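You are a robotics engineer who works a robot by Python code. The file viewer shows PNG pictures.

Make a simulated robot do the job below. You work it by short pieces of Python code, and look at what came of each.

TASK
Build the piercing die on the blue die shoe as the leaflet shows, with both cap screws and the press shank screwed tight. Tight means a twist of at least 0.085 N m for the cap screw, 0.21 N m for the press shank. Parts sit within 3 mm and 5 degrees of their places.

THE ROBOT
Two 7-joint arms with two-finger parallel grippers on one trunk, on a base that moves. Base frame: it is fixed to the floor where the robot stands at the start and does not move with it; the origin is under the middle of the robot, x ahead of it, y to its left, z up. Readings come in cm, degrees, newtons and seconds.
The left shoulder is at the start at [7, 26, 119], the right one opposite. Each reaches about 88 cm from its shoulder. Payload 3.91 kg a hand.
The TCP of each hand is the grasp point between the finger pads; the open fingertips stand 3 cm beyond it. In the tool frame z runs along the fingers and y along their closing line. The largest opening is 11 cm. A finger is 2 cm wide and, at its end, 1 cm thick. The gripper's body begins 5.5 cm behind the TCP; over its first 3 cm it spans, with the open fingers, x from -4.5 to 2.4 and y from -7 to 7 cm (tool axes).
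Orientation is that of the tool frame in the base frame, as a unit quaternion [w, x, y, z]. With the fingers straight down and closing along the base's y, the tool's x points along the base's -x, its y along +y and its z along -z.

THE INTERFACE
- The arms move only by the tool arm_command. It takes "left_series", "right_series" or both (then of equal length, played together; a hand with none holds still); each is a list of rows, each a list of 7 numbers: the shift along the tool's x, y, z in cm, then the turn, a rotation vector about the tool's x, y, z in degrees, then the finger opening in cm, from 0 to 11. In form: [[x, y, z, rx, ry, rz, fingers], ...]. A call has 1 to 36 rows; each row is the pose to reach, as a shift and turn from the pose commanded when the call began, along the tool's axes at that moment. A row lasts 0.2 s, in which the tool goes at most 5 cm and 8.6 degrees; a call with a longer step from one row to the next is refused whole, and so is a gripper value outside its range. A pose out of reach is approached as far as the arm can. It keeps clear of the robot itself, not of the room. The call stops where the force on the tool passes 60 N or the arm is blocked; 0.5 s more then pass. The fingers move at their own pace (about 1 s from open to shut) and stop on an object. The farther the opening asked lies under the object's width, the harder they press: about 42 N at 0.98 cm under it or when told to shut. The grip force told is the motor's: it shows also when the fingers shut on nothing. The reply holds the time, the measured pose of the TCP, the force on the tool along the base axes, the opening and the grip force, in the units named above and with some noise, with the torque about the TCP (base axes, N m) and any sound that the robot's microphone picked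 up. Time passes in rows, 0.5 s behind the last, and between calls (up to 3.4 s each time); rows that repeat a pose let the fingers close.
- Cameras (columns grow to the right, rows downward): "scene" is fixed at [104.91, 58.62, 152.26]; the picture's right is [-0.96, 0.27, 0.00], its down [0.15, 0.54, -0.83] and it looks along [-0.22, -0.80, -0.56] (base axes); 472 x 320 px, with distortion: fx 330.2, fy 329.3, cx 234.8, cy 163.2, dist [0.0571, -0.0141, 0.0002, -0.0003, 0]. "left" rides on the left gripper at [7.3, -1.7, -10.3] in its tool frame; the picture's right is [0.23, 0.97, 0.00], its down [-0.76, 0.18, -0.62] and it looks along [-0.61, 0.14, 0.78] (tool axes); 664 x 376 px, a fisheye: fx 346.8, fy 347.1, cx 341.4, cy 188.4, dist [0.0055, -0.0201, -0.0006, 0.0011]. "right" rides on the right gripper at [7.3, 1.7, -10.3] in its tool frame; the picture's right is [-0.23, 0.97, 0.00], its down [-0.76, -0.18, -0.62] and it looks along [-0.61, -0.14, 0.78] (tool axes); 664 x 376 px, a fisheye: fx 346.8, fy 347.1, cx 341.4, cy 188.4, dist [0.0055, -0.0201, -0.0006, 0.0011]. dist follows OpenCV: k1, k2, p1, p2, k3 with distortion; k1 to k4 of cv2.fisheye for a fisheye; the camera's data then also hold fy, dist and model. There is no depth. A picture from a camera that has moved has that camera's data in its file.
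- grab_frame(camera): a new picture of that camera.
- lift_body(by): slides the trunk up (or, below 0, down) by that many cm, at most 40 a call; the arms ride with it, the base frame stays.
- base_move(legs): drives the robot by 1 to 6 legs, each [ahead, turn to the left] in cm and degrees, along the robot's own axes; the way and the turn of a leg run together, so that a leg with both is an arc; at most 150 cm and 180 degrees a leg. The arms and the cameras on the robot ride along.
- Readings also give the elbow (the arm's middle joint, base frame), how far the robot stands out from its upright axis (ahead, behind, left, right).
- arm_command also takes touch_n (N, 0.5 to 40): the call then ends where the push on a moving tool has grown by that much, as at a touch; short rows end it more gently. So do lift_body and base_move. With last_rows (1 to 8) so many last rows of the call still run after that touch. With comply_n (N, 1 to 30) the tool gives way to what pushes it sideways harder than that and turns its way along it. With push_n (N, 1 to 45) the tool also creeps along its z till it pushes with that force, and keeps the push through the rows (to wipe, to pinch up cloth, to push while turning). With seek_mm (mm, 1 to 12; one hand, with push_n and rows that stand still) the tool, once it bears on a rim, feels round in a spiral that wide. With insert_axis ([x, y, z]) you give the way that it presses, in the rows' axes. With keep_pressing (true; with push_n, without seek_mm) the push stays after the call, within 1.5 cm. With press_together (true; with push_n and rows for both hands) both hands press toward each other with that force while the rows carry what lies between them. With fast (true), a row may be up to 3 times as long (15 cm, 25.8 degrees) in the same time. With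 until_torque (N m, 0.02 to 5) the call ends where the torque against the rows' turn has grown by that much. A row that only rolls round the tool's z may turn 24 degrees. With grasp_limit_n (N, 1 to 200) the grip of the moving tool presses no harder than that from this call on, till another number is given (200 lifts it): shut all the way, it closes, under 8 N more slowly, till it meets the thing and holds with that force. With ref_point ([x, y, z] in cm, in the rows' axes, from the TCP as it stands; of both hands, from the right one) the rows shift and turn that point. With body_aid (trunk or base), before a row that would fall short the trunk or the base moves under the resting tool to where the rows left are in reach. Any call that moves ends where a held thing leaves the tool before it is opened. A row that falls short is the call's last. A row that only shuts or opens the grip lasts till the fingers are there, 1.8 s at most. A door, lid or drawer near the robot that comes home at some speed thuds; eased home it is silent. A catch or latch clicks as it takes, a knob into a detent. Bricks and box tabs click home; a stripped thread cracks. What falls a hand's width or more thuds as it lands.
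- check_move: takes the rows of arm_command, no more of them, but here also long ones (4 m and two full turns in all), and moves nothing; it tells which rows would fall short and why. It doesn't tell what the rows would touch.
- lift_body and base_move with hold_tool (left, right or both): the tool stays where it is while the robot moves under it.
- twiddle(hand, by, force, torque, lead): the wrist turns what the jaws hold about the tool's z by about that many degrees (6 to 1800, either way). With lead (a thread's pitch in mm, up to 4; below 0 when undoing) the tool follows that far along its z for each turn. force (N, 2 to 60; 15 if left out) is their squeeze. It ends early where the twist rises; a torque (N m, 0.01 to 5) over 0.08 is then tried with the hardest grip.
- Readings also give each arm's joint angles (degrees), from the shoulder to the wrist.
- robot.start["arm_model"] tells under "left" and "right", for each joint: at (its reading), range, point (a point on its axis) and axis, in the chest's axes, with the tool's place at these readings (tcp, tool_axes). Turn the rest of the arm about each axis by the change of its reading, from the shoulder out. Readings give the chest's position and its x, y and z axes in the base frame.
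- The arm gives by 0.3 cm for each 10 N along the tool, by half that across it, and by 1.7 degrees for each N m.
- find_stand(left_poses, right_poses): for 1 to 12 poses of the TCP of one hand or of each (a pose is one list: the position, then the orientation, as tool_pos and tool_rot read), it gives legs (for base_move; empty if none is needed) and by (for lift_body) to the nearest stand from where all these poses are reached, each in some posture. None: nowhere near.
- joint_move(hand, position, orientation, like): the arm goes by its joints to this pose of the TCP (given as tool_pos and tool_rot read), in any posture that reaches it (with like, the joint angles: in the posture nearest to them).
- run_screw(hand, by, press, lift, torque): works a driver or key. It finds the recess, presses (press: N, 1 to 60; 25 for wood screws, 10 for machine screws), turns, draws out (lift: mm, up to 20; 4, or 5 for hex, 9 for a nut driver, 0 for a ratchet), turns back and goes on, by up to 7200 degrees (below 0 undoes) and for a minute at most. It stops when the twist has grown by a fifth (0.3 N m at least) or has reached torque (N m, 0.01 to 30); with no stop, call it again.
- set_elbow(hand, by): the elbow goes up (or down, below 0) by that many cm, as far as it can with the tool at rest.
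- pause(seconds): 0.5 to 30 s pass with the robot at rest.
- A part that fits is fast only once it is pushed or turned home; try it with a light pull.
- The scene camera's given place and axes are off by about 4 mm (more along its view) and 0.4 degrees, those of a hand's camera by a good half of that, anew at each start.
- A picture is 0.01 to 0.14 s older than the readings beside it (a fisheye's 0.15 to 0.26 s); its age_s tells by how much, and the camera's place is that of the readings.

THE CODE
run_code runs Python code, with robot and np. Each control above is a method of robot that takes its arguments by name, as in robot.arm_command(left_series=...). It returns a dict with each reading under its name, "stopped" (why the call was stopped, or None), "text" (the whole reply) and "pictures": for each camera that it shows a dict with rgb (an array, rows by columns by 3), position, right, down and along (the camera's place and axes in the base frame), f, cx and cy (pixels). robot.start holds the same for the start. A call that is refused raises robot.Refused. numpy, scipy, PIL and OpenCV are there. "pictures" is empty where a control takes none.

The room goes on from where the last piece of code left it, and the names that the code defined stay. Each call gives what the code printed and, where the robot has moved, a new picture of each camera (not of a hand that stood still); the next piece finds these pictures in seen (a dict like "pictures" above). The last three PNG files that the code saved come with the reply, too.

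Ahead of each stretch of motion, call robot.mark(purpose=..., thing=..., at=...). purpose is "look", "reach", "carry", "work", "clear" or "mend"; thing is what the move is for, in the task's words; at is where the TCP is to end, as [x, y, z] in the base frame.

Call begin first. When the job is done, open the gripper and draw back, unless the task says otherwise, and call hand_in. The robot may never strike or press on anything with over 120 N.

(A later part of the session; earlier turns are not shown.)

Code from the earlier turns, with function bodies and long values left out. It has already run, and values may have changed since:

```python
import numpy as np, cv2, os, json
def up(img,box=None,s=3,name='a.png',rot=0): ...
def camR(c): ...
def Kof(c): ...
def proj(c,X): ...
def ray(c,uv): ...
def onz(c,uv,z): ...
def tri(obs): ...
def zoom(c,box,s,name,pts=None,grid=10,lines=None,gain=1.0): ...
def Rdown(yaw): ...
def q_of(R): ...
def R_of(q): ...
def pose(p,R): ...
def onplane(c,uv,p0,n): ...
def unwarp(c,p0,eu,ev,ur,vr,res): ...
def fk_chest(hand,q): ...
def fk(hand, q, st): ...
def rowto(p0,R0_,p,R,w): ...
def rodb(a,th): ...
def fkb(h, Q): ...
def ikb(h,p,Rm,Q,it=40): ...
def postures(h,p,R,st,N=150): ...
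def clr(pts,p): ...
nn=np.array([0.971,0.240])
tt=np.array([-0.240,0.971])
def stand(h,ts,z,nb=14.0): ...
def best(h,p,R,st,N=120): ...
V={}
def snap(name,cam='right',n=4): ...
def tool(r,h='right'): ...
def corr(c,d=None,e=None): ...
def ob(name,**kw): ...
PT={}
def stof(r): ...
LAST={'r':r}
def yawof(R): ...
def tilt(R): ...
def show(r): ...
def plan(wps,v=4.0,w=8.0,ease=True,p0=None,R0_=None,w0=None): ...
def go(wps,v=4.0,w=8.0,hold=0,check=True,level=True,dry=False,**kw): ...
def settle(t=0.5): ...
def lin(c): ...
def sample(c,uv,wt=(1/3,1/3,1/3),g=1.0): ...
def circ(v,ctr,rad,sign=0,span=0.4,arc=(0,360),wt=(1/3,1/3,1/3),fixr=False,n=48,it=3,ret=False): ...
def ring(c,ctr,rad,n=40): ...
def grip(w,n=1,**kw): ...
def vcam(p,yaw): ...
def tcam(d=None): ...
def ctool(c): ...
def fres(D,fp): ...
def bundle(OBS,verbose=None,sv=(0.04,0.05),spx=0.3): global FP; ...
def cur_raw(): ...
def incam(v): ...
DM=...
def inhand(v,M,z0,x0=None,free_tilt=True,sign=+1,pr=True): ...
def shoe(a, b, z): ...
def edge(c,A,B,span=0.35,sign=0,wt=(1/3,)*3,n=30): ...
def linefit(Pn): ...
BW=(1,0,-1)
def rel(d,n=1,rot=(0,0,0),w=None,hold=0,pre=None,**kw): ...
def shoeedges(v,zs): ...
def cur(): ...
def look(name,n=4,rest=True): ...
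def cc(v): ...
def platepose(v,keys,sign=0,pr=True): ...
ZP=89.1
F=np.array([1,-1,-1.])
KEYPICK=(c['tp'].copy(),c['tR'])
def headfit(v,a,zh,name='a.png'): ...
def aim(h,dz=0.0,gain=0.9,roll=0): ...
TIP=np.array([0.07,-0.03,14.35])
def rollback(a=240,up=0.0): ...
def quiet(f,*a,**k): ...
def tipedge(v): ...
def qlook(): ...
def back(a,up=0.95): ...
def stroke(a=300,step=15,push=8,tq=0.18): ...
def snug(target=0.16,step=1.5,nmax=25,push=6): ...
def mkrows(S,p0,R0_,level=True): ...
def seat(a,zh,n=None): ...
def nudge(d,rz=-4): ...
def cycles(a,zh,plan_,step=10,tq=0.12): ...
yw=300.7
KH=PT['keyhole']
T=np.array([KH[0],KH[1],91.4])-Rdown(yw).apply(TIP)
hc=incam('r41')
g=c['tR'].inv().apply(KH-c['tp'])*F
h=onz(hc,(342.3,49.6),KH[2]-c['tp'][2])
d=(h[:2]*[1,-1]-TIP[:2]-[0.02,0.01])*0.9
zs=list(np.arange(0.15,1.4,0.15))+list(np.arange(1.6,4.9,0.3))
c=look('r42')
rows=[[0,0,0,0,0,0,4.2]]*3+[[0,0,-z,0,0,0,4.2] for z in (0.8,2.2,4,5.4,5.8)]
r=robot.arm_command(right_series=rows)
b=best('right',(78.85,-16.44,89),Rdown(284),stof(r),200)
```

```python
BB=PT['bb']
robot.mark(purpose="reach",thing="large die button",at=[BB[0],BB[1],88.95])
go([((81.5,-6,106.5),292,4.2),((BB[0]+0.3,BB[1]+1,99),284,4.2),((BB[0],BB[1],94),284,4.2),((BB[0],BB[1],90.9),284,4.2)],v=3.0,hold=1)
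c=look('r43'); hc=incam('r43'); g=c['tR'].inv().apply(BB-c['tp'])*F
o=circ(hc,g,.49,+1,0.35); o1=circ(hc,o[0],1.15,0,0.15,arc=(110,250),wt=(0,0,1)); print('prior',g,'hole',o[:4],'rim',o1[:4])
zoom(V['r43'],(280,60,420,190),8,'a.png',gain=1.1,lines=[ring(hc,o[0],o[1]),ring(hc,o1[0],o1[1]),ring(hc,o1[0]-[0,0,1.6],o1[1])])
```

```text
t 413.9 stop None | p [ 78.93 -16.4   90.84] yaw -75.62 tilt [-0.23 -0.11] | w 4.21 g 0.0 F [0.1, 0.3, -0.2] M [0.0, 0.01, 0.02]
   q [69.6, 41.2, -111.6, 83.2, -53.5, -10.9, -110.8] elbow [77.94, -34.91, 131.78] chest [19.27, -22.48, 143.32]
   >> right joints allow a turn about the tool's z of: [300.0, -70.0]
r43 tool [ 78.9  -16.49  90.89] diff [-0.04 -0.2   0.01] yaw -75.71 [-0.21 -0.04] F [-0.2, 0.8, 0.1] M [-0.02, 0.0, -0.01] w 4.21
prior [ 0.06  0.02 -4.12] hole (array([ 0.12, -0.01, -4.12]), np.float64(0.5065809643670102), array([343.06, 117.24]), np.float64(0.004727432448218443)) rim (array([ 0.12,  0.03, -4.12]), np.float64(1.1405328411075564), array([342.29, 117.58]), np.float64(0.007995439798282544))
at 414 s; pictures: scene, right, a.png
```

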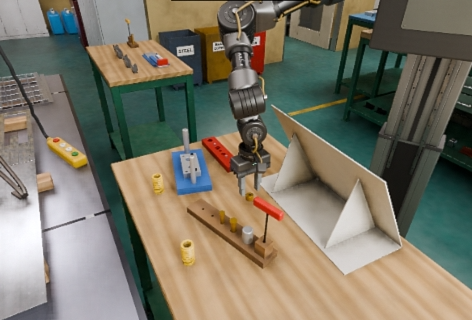

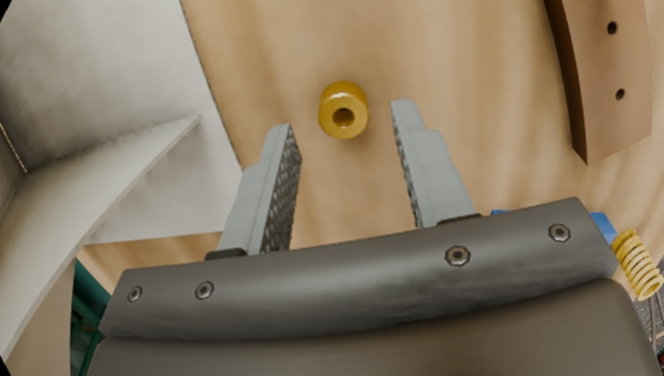

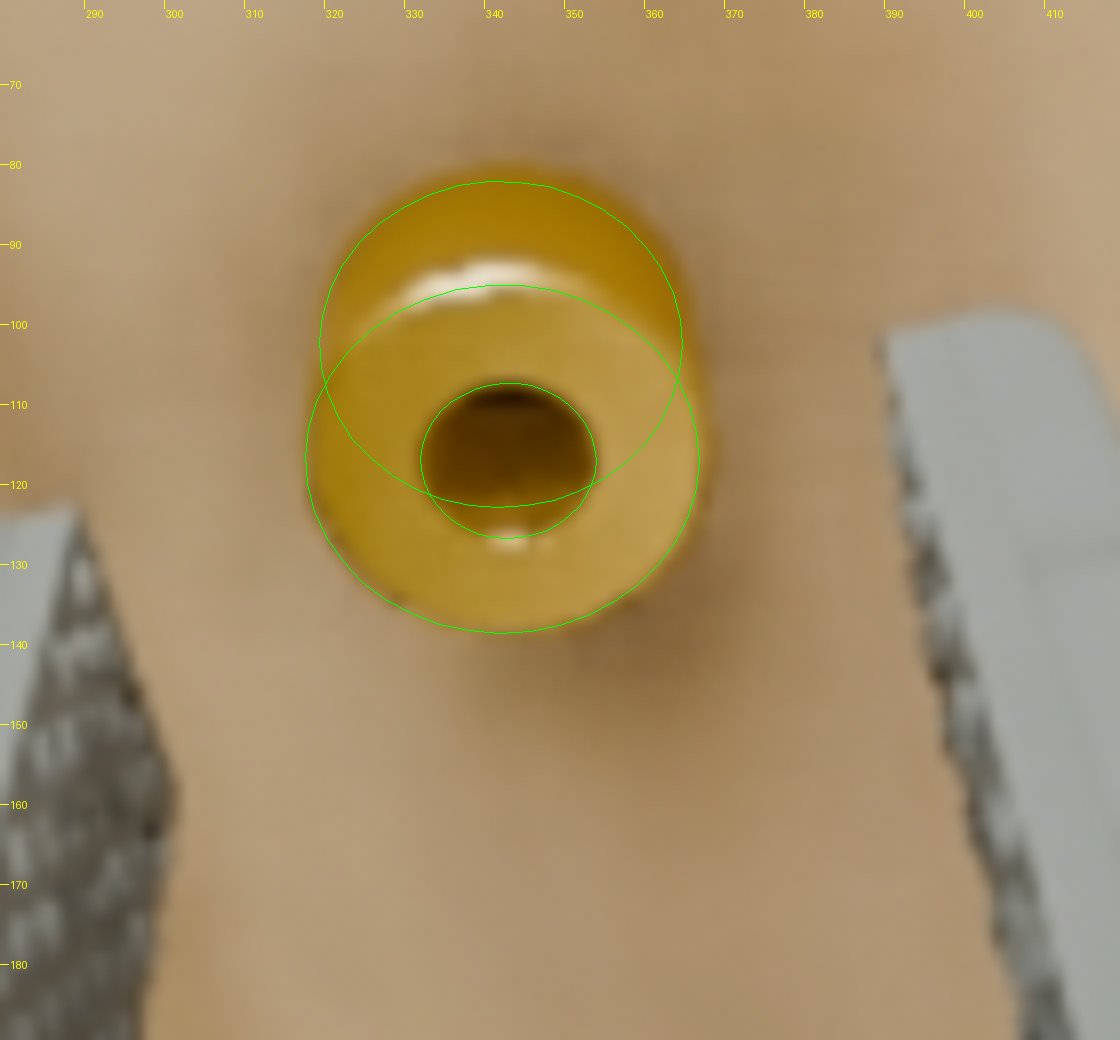

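```python
ob('bb',r43=tuple(o[2]))
rows=[[0.12,0,z,0,0,0,w] for z,w in ((0.7,3.6),(1.5,3.4),(2.0,3.4),(2.0,3.4),(2.0,0),(2.0,0))]
r=robot.arm_command(right_series=rows); LAST['r']=r; LAST['wcmd']=0; show(r)
c=look('r44'); hc=incam('r44'); zb=86.78-c['tp'][2]
o=circ(hc,(0,0,zb),.5,+1,0.35); print('in hand',o[:4])
robot.mark(purpose="carry",thing="large die button",at=shoe(-2.4,0,92.2).tolist())
rows=[[0,0,-z,0,0,0,0] for z in (0.2,0.6,1.2,2,3)]
r=robot.arm_command(right_series=rows); LAST['r']=r; show(r)
c=look('r45'); hc=incam('r45'); o=circ(hc,o[0],.5,+1,0.35); print('in hand',o[:4]); BH=o[0]
zoom(V['r45'],(280,60,420,190),8,'a.png',gain=1.1,lines=[ring(hc,o[0],o[1]),ring(hc,o[0],1.15),ring(hc,o[0]-[0,0,1.73],1.15)])
```

```text
t 416.3 stop None | p [ 78.79 -16.46  88.88] yaw -75.62 tilt [-0.16 -0.02] | w 2.25 g 42.2 F [0.1, 0.1, -0.5] M [0.0, 0.0, -0.01]
   q [67.6, 39.8, -111.9, 80.0, -51.4, -10.7, -112.3] elbow [77.43, -34.56, 130.4] chest [19.25, -22.47, 143.32]
   >> right joints allow a turn about the tool's z of: [310.0, -70.0]
r44 tool [ 78.78 -16.5   88.91] diff [-0.01 -0.08  0.06] yaw -75.65 [-0.24 -0.06] F [0.2, 0.0, -0.4] M [0.0, 0.01, 0.0] w 2.25
in hand (array([ 0.02, -0.  , -2.13]), np.float64(0.5075034570389811), array([343.85, 141.19]), np.float64(0.0064186213770071054))
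t 418.2 stop None | p [ 78.75 -16.33  91.96] yaw -75.62 tilt [-0.16 -0.02] | w 2.25 g 42.0 F [-0.1, 0.8, -1.1] M [-0.04, -0.01, 0.0]
   q [70.7, 41.9, -111.0, 85.2, -55.0, -11.3, -109.8] elbow [78.14, -35.39, 132.25] chest [19.25, -22.47, 143.32]
   >> right joints allow a turn about the tool's z of: [300.0, -70.0]
r45 tool [ 78.83 -16.37  91.94] diff [ 0.11 -0.06  0.  ] yaw -75.65 [-0.22 -0.02] F [1.3, -0.5, -0.3] M [0.0, 0.03, -0.01] w 2.25
in hand (array([ 0.02, -0.  , -2.13]), np.float64(0.5070284364484396), array([343.87, 141.17]), np.float64(0.006518115164980187))
at 419 s; pictures: scene, right, a.png
```

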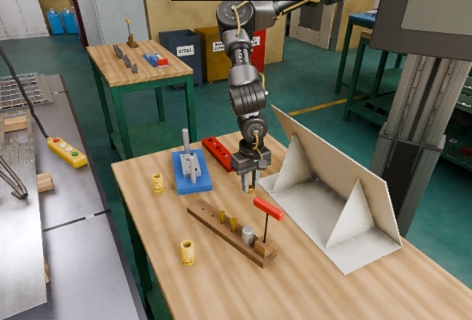

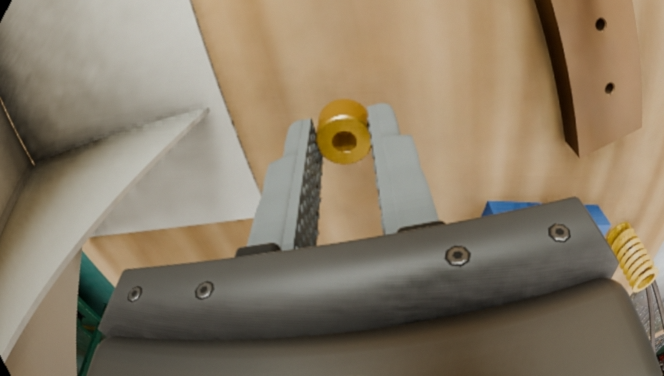

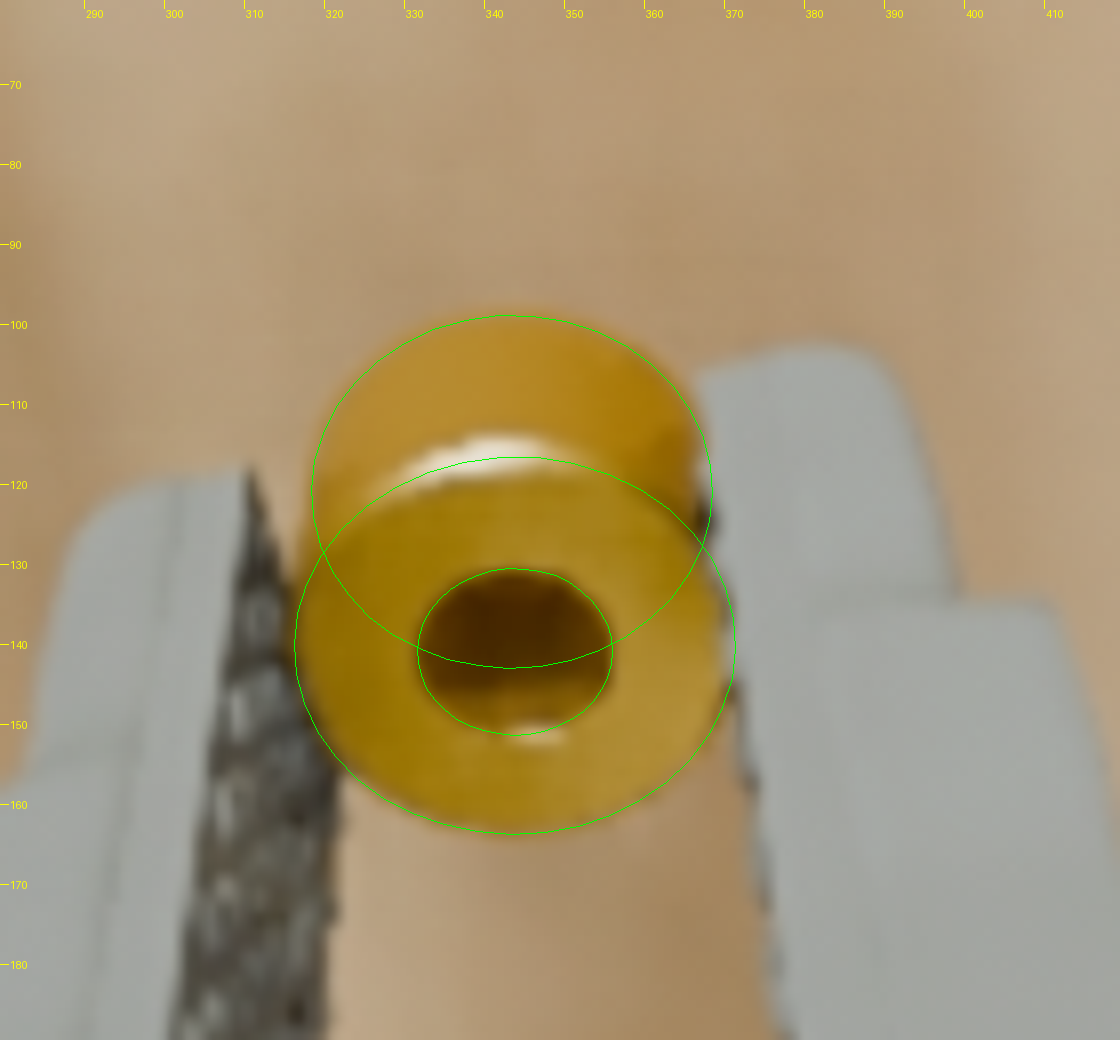

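```python
T=shoe(-2.42,0,93.55)
go([((83,-27,96),276,0),((90,-36.8,95.8),268,0),((T[0],T[1],94.6),267.9,0),(T,267.9,0)],v=2.8,hold=1)
c=look('r46'); hc=incam('r46')
pp=[c['tR'].inv().apply(shoe(m[0],-m[1],ZP)-c['tp'])*F for m in DM.values()]
zoom(V['r46'],(270,0,450,190),6.3,'a.png',pts=proj(hc,pp),gain=1.1)
```

```text
t 421.7 stop None | p [ 94.08 -37.4   93.48] yaw -92.11 tilt [-0.   -0.16] | w 2.25 g 42.3 F [-0.2, -0.7, -0.6] M [-0.04, -0.01, 0.01]
   q [70.0, 59.3, -112.9, 61.6, -49.6, 8.4, -128.1] elbow [77.63, -46.87, 134.76] chest [19.19, -22.53, 143.15]
   >> right joints allow a turn about the tool's z of: [330.0, -60.0]
r46 tool [ 94.   -37.45  93.42] diff [-0.19 -0.17 -0.12] yaw -92.13 [-0.1 -0.2] F [-0.2, -0.3, -0.3] M [-0.02, -0.01, 0.0] w 2.25
at 422 s; pictures: scene, right, a.png
```

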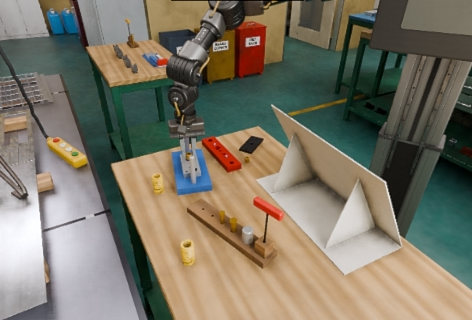

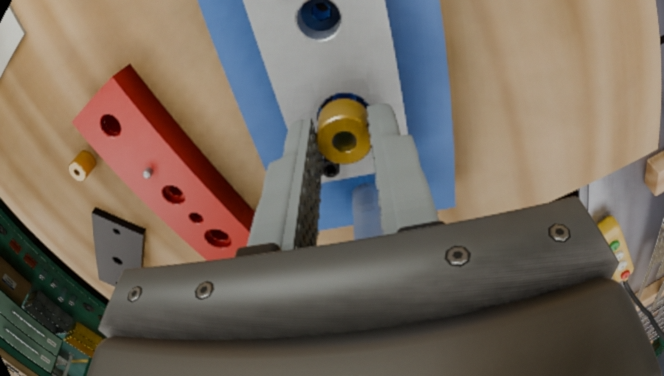

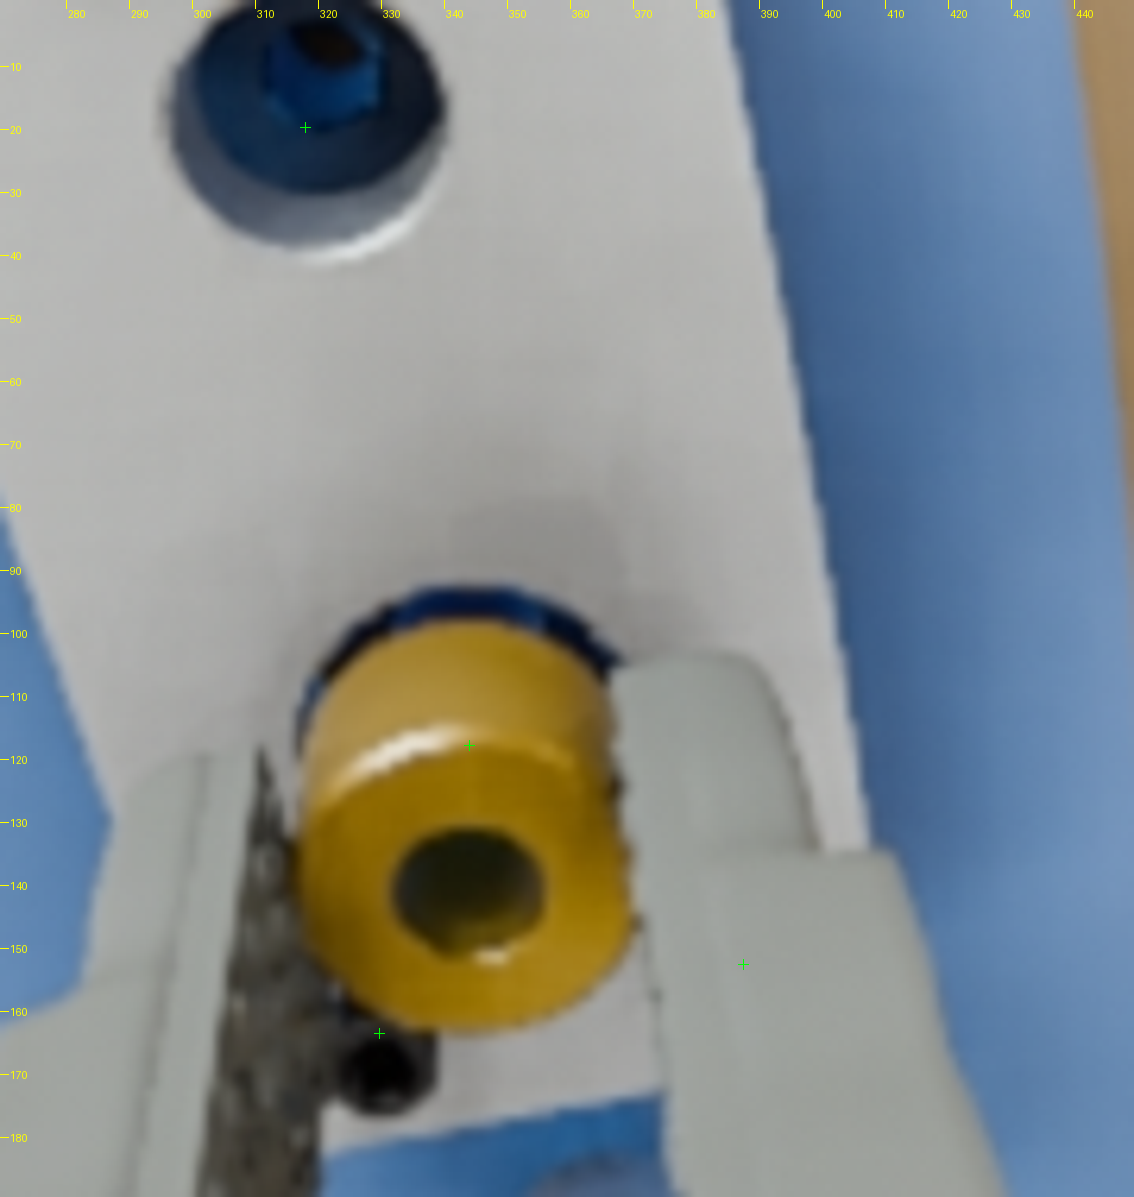

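```python
def bores(v,zs):
    hc=incam(v); c=V[v]
    for z in zs:
        gs=c['tR'].inv().apply(shoe(2.4,0,ZP)-c['tp'])*F; gb=c['tR'].inv().apply(shoe(-2.4,0,ZP)-c['tp'])*F
        gs[2]=z+(gs[2]-gb[2]); gb[2]=z
        o1=circ(hc,gs,.91,+1,0.25,arc=(50,310),fixr=True); o2=circ(hc,gb,1.21,+1,0.15,arc=(-40,75),fixr=True)
        print(z,'small',o1[0],'big',o2[0],'d %.3f'%np.linalg.norm(o1[0]-o2[0]),o1[3].round(3),o2[3].round(3))
    return o1[0],o2[0]
s_,b_=bores('r46',[-4.2,-4.5,-4.35])
A,B=onz(hc,[(385.5,3),(406,125)],-4.35); e1=linefit(edge(hc,A,B,wt=BW,span=.25)); A,B=onz(hc,[(247,5),(286,126)],-4.35); e2=linefit(edge(hc,A,B,wt=BW,span=.25)); print(e1,e2)
for hz in(0.5,0.6,0.7,0.8): print(hz,proj(hc,b_+[-2.4,1.3,hz]))
zoom(V['r46'],(310,150,350,185),20,'a.png',gain=1.8,grid=5,pts=proj(hc,[b_+[-2.4,1.3,hz] for hz in(0,0.6)]))
```

```text
-4.2 small [ 4.88 -0.06 -4.18] big [ 0.12 -0.04 -4.2 ] d 4.751 0.01 0.008
-4.5 small [ 4.8  -0.03 -4.48] big [ 0.   -0.01 -4.5 ] d 4.803 0.005 0.01
-4.35 small [ 4.84 -0.04 -4.33] big [ 0.06 -0.03 -4.35] d 4.776 0.006 0.01
(array([ 1.92, -2.87, -4.35]), np.float64(-179.97832015370986), np.float64(0.0074657377818194886)) (array([ 3.22,  2.8 , -4.35]), np.float64(179.99545574601848), np.float64(0.0029968641424722104))
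0.5 [329.18 167.75]
0.6 [329.13 168.92]
0.7 [329.08 170.1 ]
0.8 [329.03 171.29]
at 422 s; pictures: a.png
```

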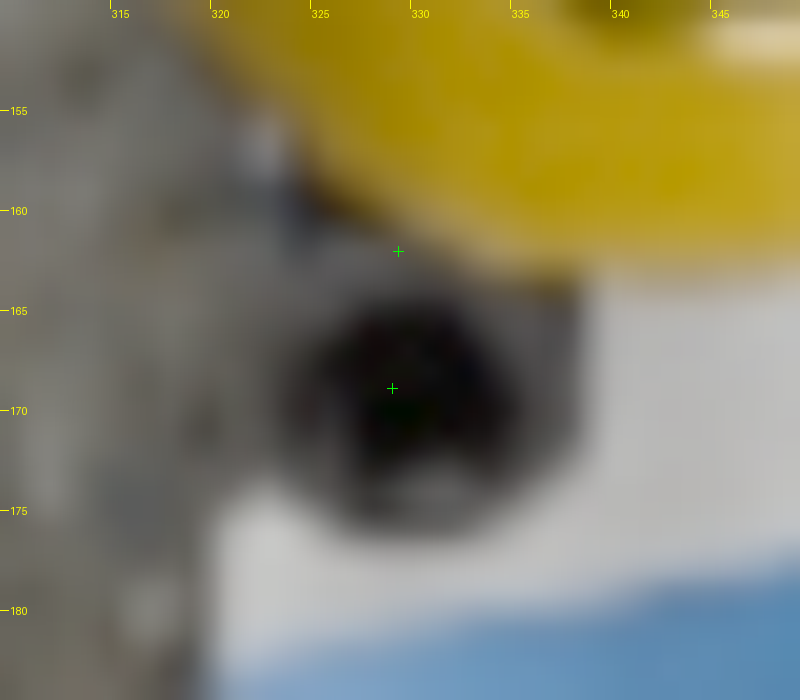

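```python
rows=[[0.03,0.03,0.125*(i+1),0,0,0,0] for i in range(10)]
r=robot.arm_command(right_series=rows,touch_n=8); LAST['r']=r; show(r)
c=look('r47'); hc=incam('r47'); o=circ(hc,BH,.5,+1,0.35); print('in hand',o[:4])
zoom(V['r47'],(270,0,450,190),6.3,'a.png',gain=1.1)
```

```text
t 424.6 stop None | p [ 93.97 -37.46  92.37] yaw -92.11 tilt [ 0.08 -0.08] | w 2.25 g 42.2 F [1.1, 1.3, 0.2] M [0.06, -0.04, -0.03]
   q [68.3, 58.3, -112.9, 59.8, -48.0, 9.1, -128.3] elbow [77.71, -46.46, 133.75] chest [19.39, -22.57, 143.15]
   >> right joints allow a turn about the tool's z of: [360.0, -60.0]
r47 tool [ 94.02 -37.41  92.31] diff [ 0.11  0.11 -0.11] yaw -92.11 [ 0.1  -0.09] F [1.8, 2.7, -0.4] M [0.04, -0.08, 0.01] w 2.25
in hand (array([ 0.02, -0.01, -2.13]), np.float64(0.4958102363378267), array([343.9 , 141.13]), np.float64(0.005958755923848988))
at 425 s; pictures: scene, right, a.png
```

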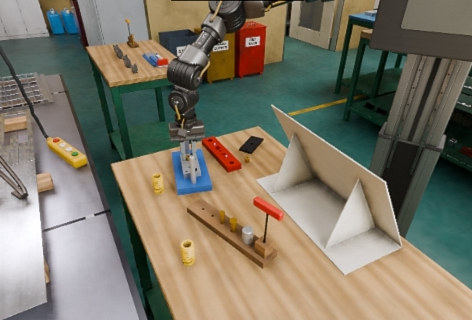

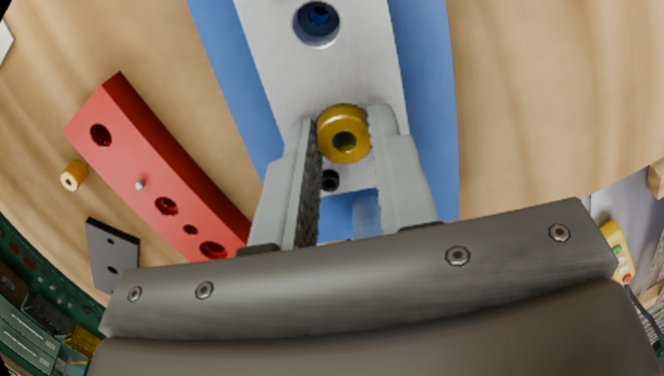

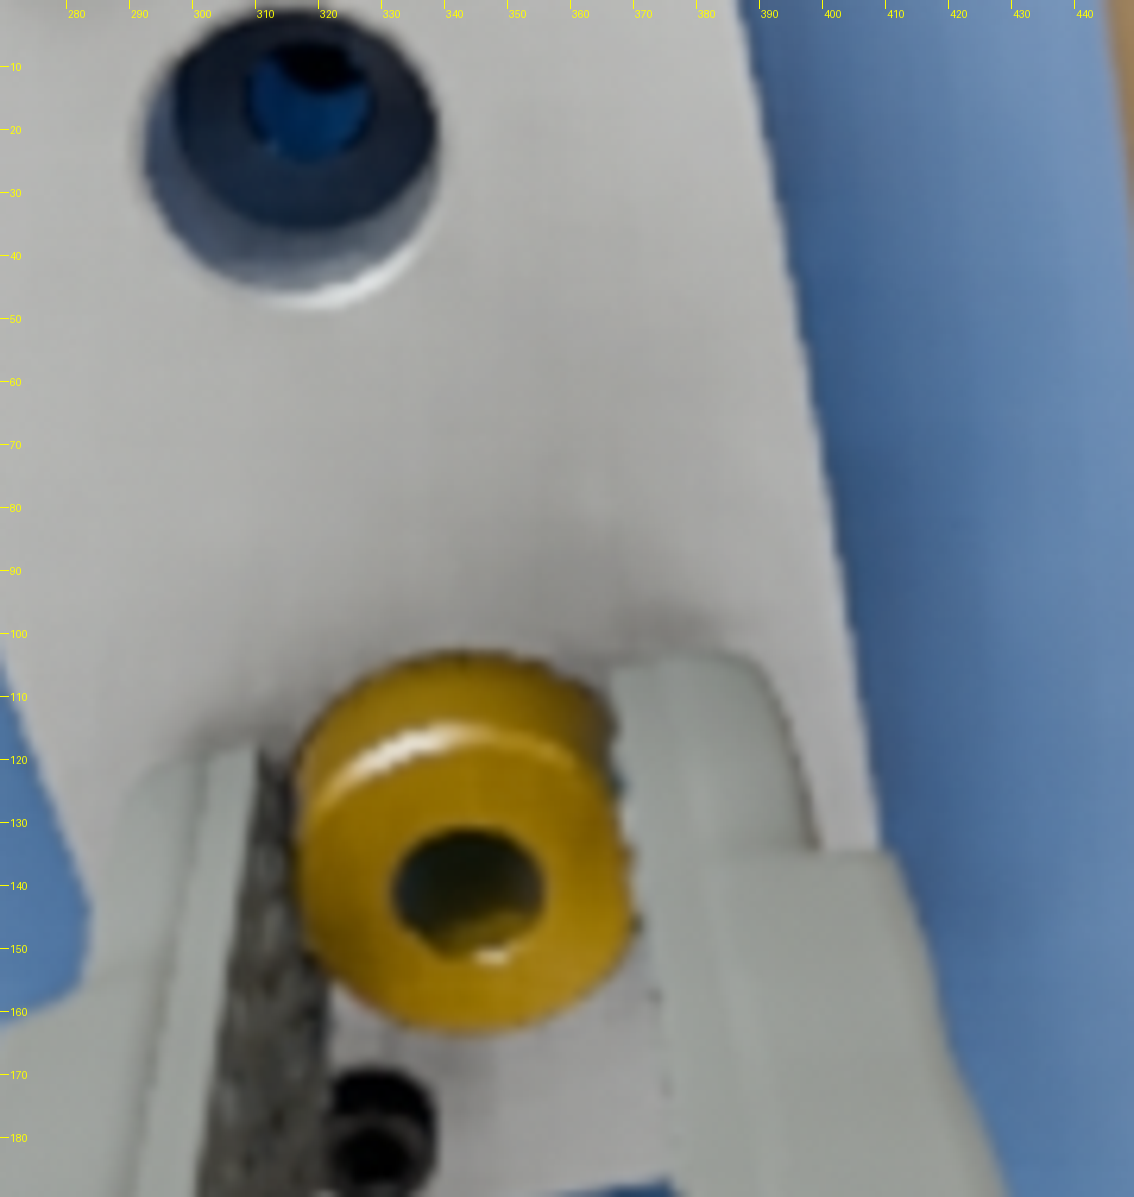

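```python
robot.mark(purpose="clear",thing="large die button",at=[94.0,-37.4,94])
rows=[[0,0,0,0,0,0,3.2]]*3+[[0,0,-z,0,0,0,3.2] for z in (0.5,1.2,1.6)]
r=robot.arm_command(right_series=rows); LAST['r']=r; LAST['wcmd']=3.2; show(r)
c=look('r48'); hc=incam('r48')
pp=[c['tR'].inv().apply(shoe(-2.4,0,z)-c['tp'])*F for z in (ZP,ZP+.5,ZP+1)]
zoom(V['r48'],(270,0,450,190),6.3,'a.png',gain=1.1,pts=proj(hc,pp))
```

```text
t 426.8 stop None | p [ 93.88 -37.37  93.87] yaw -92.11 tilt [ 0.08 -0.08] | w 3.28 g 0.0 F [0.3, 0.8, -0.2] M [-0.02, 0.01, -0.02]
   q [70.3, 59.8, -112.6, 62.4, -49.9, 8.1, -128.1] elbow [77.51, -46.9, 135.1] chest [19.34, -22.61, 143.15]
   >> right joints allow a turn about the tool's z of: [330.0, -60.0]
r48 tool [ 93.94 -37.45  93.88] diff [ 0.05 -0.14 -0.02] yaw -92.05 [-0.03 -0.1 ] F [-0.3, -0.1, -0.4] M [-0.01, 0.0, 0.01] w 3.28
at 427 s; pictures: scene, right, a.png
```

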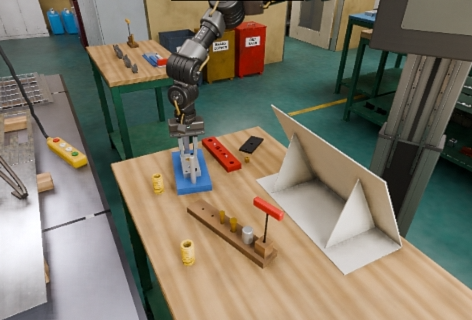

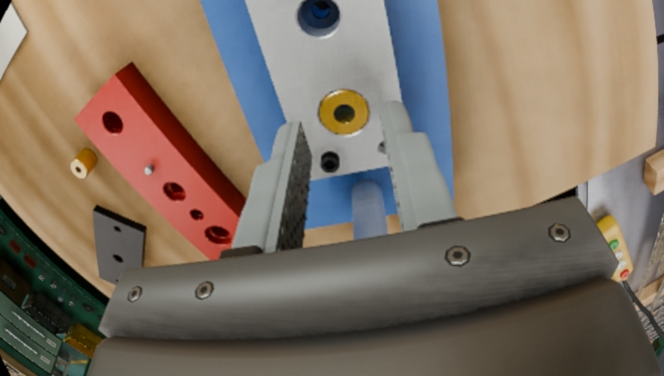

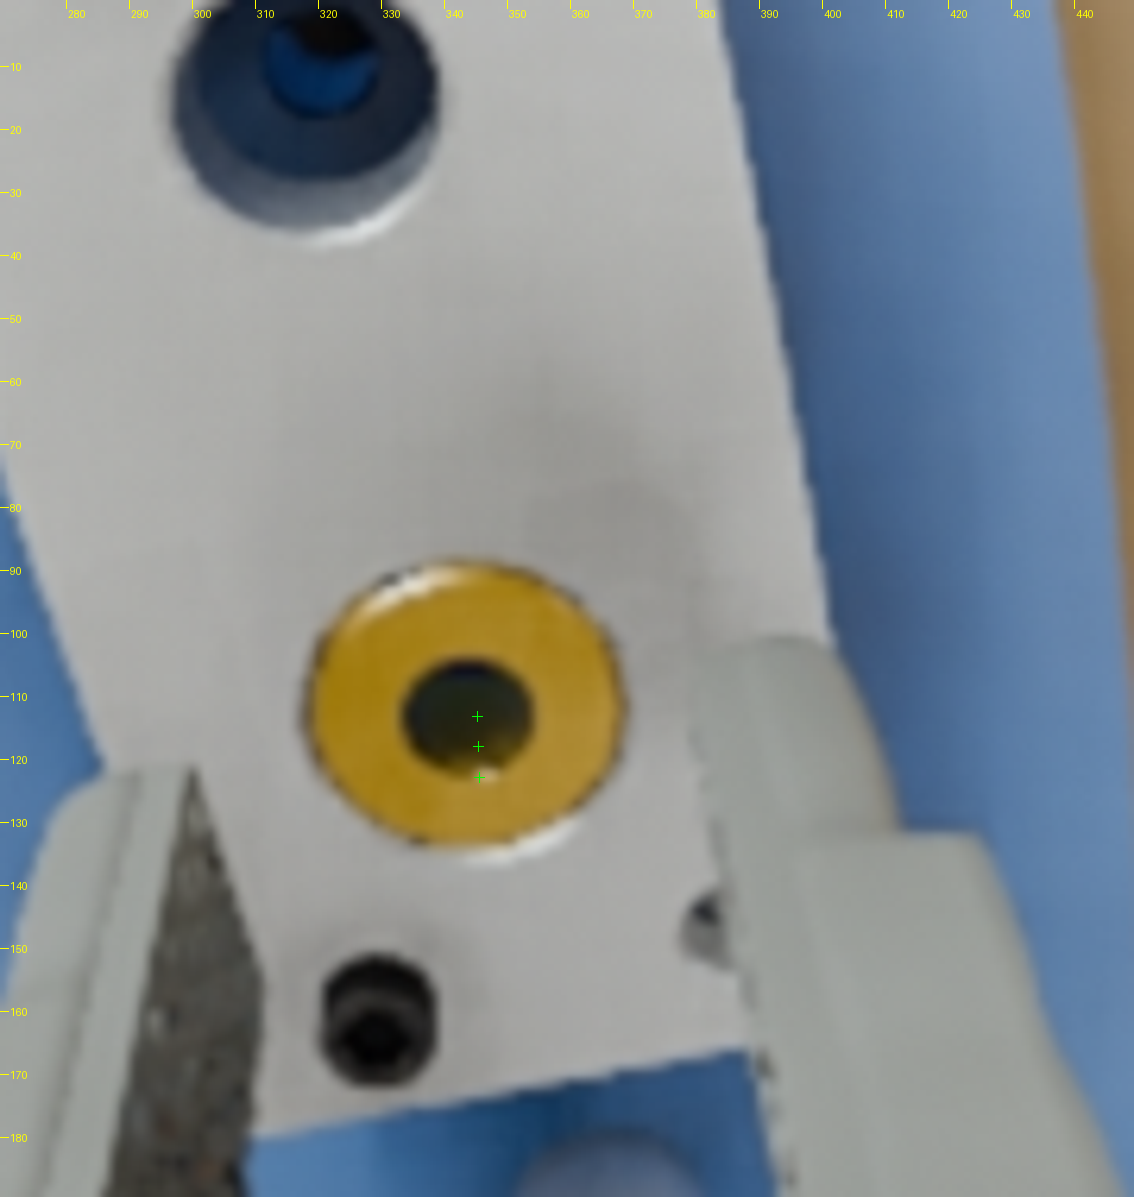

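```python
g=pp[0]; o=circ(hc,g,.5,+1,0.35); o1=circ(hc,o[0],1.2,+1,0.12,wt=(0,0,1)); print('hole',o[0],'outline',o1[0],o1[1])
SB=PT['sb']
robot.mark(purpose="reach",thing="small die button",at=[SB[0],SB[1],88.9])
go([((91,-37.3,95.5),268,3.2),((77,-36.8,95),268,3.2),((SB[0],SB[1],93),268,3.2),((SB[0],SB[1],90.9),268,3.2)],v=3.2,hold=1)
c=look('r49'); hc=incam('r49'); g=c['tR'].inv().apply(SB-c['tp'])*F
o=circ(hc,g,.26,+1,0.45); o1=circ(hc,o[0],.85,0,0.15,arc=(110,250),wt=(0,0,1)); print('prior',g,'hole',o[:4],'rim',o1[:4])
zoom(V['r49'],(280,60,420,190),8,'a.png',gain=1.1,lines=[ring(hc,o[0],o[1]),ring(hc,o1[0],o1[1]),ring(hc,o1[0]-[0,0,1.73],o1[1])])
```

```text
hole [-0.02 -0.02 -4.78] outline [ 0.07 -0.01 -4.78] 1.2369458809289016
t 429.5 stop None | p [ 73.23 -36.48  90.92] yaw -92.27 tilt [-0.   -0.16] | w 3.28 g 0.1 F [-0.4, 0.9, 0.3] M [-0.04, 0.0, 0.05]
   q [61.4, 68.7, -114.6, 106.5, -41.7, -22.9, -105.7] elbow [75.04, -53.29, 134.47] chest [19.39, -22.59, 143.15]
   >> right joints allow a turn about the tool's z of: [280.0, -70.0]
r49 tool [ 73.3  -36.48  90.94] diff [ 0.18 -0.02 -0.06] yaw -92.11 [ 0.   -0.11] F [-0.4, 0.2, 0.6] M [-0.02, -0.01, -0.01] w 3.28
prior [-0.12 -0.04 -4.13] hole (array([-0.  , -0.04, -4.13]), np.float64(0.30222930686374283), array([344.33, 119.42]), np.float64(0.006077882357604925)) rim (array([ 0.02, -0.06, -4.13]), np.float64(0.8913773936135447), array([344.64, 118.92]), np.float64(0.00652944742572607))
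at 430 s; pictures: scene, right, a.png
```

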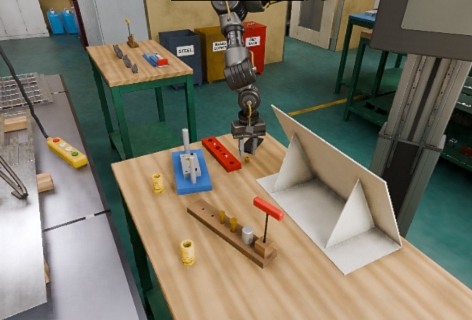

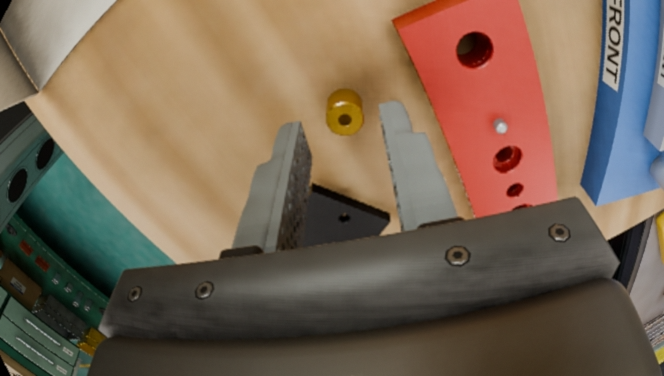

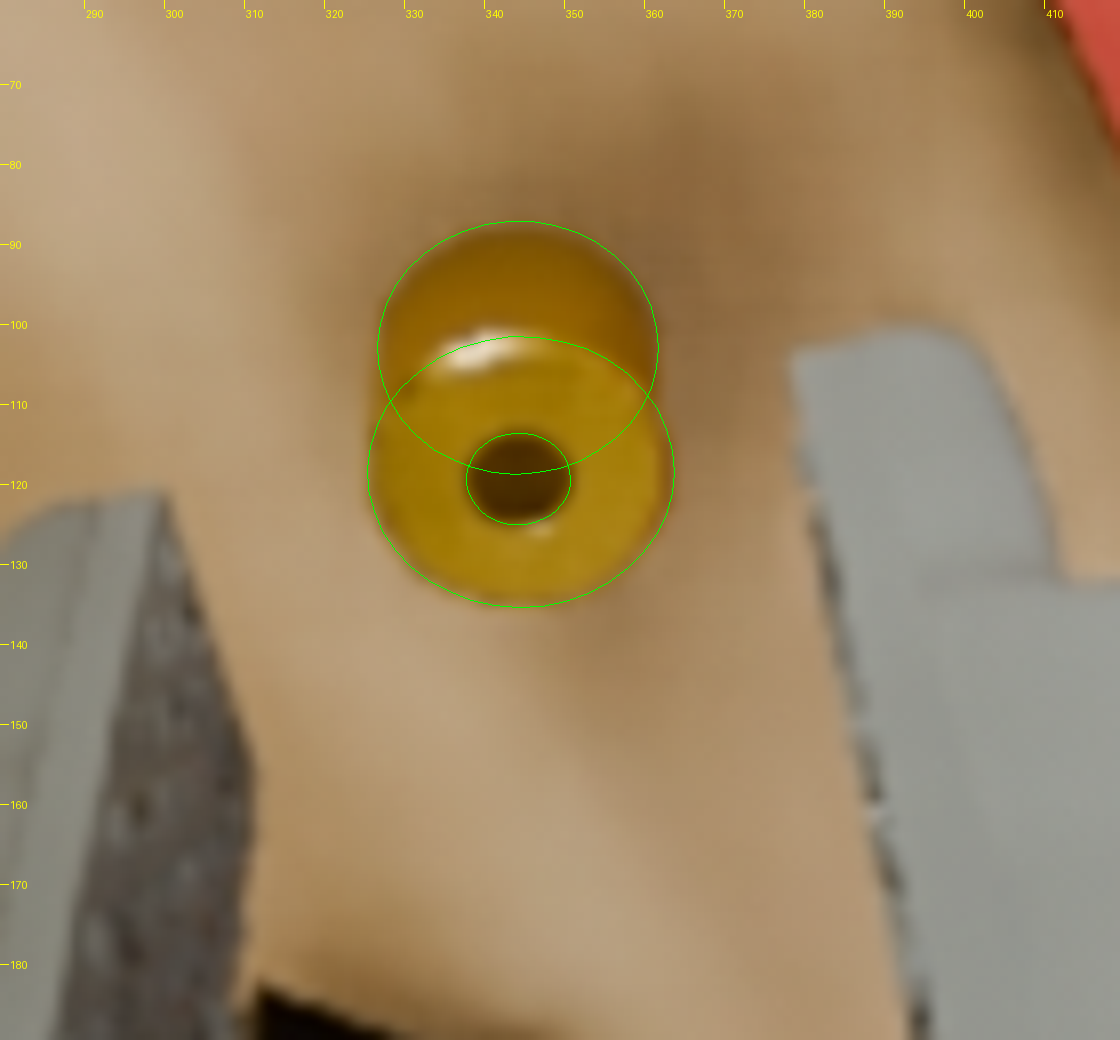

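```python
ob('sb',r49=tuple(o[2]))
rows=[[0.0,0.04,z,0,0,0,w] for z,w in ((0.7,2.8),(1.5,2.8),(2.03,2.8),(2.03,2.8),(2.03,0),(2.03,0))]
r=robot.arm_command(right_series=rows); LAST['r']=r; LAST['wcmd']=0; show(r)
c=look('r50'); hc=incam('r50'); zb=86.8-c['tp'][2]
o=circ(hc,(0,0,zb),.29,+1,0.45); print('in hand',o[:4]); BH=o[0]
robot.mark(purpose="carry",thing="small die button",at=shoe(2.4,0,92.3).tolist())
T=shoe(2.4-BH[0],0,93.55); p,R=cur()
go([(p+[0,0,3],268,0),(p+[3,0.5,6.3],268,0),((89,-33,95.6),268,0),((T[0],T[1],94.8),267.9,0),(T,267.9,0)],v=2.8,hold=1)
c=look('r51'); hc=incam('r51'); o=circ(hc,BH,.29,+1,0.45); print('in hand',o[:4])
pp=[c['tR'].inv().apply(shoe(m[0],-m[1],ZP)-c['tp'])*F for m in DM.values()]
zoom(V['r51'],(270,20,450,210),6.3,'a.png',pts=proj(hc,pp),gain=1.1)
```

```text
t 431.9 stop None | p [ 73.3  -36.35  88.97] yaw -92.11 tilt [-0.   -0.16] | w 1.65 g 41.9 F [-0.6, -0.5, 0.3] M [0.01, 0.02, 0.01]
   q [60.3, 66.4, -117.0, 103.3, -38.0, -22.2, -106.7] elbow [75.1, -52.2, 133.39] chest [19.35, -22.6, 143.15]
   >> right joints allow a turn about the tool's z of: [280.0, -70.0]
r50 tool [ 73.26 -36.4   88.89] diff [-0.07 -0.12 -0.16] yaw -92.16 [-0.01 -0.12] F [0.1, -0.1, 0.2] M [-0.02, 0.03, 0.0] w 1.65
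in hand (array([-0.01, -0.01, -2.09]), np.float64(0.2998136059551955), array([344.11, 142.29]), np.float64(0.00818927344014695))
t 435.2 stop None | p [ 94.21 -32.83  93.49] yaw -92.11 tilt [-0.   -0.16] | w 1.65 g 42.0 F [-0.5, 0.6, -0.9] M [0.0, -0.03, 0.06]
   q [71.5, 54.3, -113.3, 59.9, -51.1, 8.3, -124.9] elbow [78.12, -43.43, 134.24] chest [19.27, -22.57, 143.18]
   >> right joints allow a turn about the tool's z of: [330.0, -60.0]
r51 tool [ 94.18 -32.79  93.6 ] diff [-0.09 -0.02  0.19] yaw -92.09 [-0.02 -0.13] F [-0.5, 0.1, -1.1] M [0.01, -0.02, 0.01] w 1.65
in hand (array([ 0.  , -0.01, -2.09]), np.float64(0.2913436920140466), array([344.16, 142.06]), np.float64(0.009552493177083374))
at 436 s; pictures: scene, right, a.png
```

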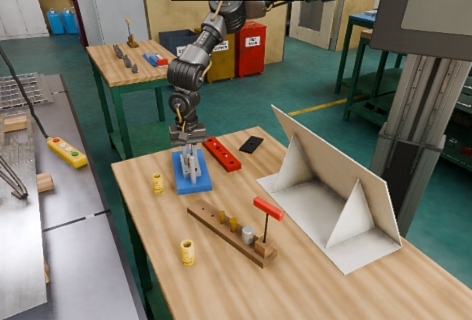

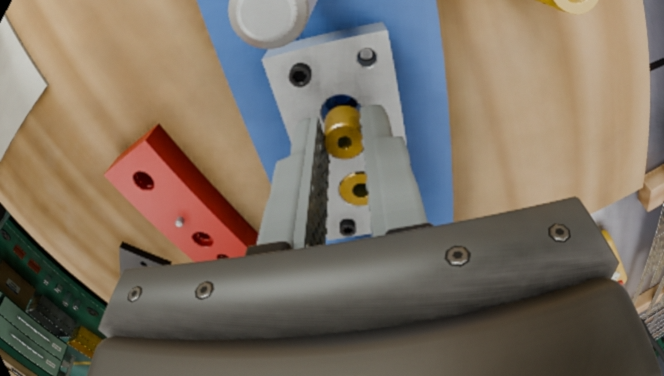

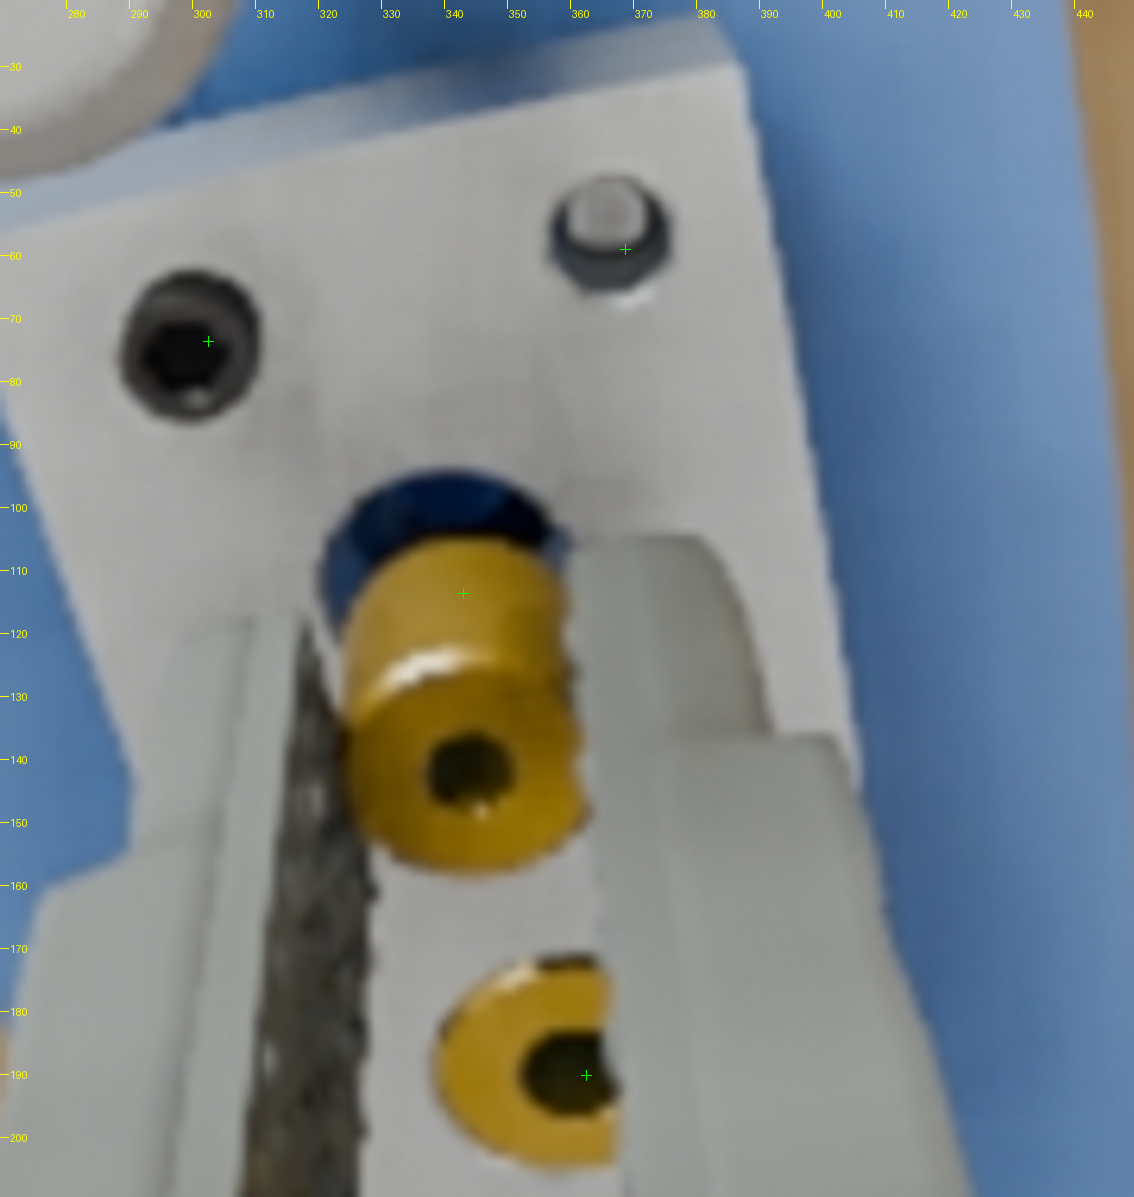

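```python
zpl=ZP-c['tp'][2]
o1=circ(hc,pp[1]+[.15,.1,0],.91,+1,0.25,arc=(-40,85),fixr=True); o2=circ(hc,pp[2]+[.1,.1,0],.42,0,0.3); print(zpl,o1[:4],o2[:4],o2[0]-[2.4,-1.7,0])
A,B=onz(hc,[(388.3,35),(404,130)],zpl); e1=linefit(edge(hc,A,B,wt=BW,span=.25)); A,B=onz(hc,[(265,68),(286,130)],zpl); e2=linefit(edge(hc,A,B,wt=BW,span=.25)); print(e1,e2,'width',e2[0][1]-e1[0][1])
h=(o1[0]+o2[0]-[2.4,-1.7,0])/2; d=(h[:2]-o[0][:2])*[1,-1]*0.9; print(d)
n=int(round((-zpl-3.0-0.15)/0.125))
rows=[[d[0],d[1],0.125*(i+1),0,0,0,0] for i in range(n)]
r=robot.arm_command(right_series=rows,touch_n=8); LAST['r']=r; show(r)
c=look('r52'); hc=incam('r52'); o=circ(hc,BH,.29,+1,0.45); print('in hand',o[:4])
zoom(V['r52'],(270,20,450,210),6.3,'a.png',gain=1.1)
```

```text
-4.497013170286095 (array([ 0.25,  0.12, -4.5 ]), 0.91, array([339.85, 111.83]), np.float64(0.01374741309979374)) (array([ 2.65, -1.63, -4.49]), np.float64(0.42861755598362766), array([366.26,  56.79]), np.float64(0.008645643380779878)) [ 0.25  0.07 -4.49]
(array([ 1.02, -2.76, -4.5 ]), np.float64(-179.95701409858768), np.float64(0.007956442433598181)) (array([ 1.58,  2.9 , -4.5 ]), np.float64(179.94353222547107), np.float64(0.004431648204725007)) width 5.655712279623328
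[ 0.22 -0.09]
t 438.3 stop None | p [ 94.1  -32.61  92.23] yaw -92.11 tilt [-0.   -0.16] | w 1.65 g 42.1 F [-1.3, 0.7, -0.7] M [0.02, -0.01, 0.03]
   q [69.5, 52.6, -113.4, 57.1, -49.6, 9.3, -125.1] elbow [77.8, -42.51, 133.2] chest [19.27, -22.52, 143.18]
   >> right joints allow a turn about the tool's z of: [360.0, -60.0]
r52 tool [ 94.16 -32.62  92.26] diff [ 0.12 -0.02  0.05] yaw -92.11 [ 0.   -0.16] F [-0.7, 0.3, -1.1] M [-0.03, 0.01, -0.02] w 1.65
in hand (array([ 0.  , -0.01, -2.09]), np.float64(0.2943066233018722), array([344.17, 142.1 ]), np.float64(0.007992932334692601))
at 439 s; pictures: scene, right, a.png
```

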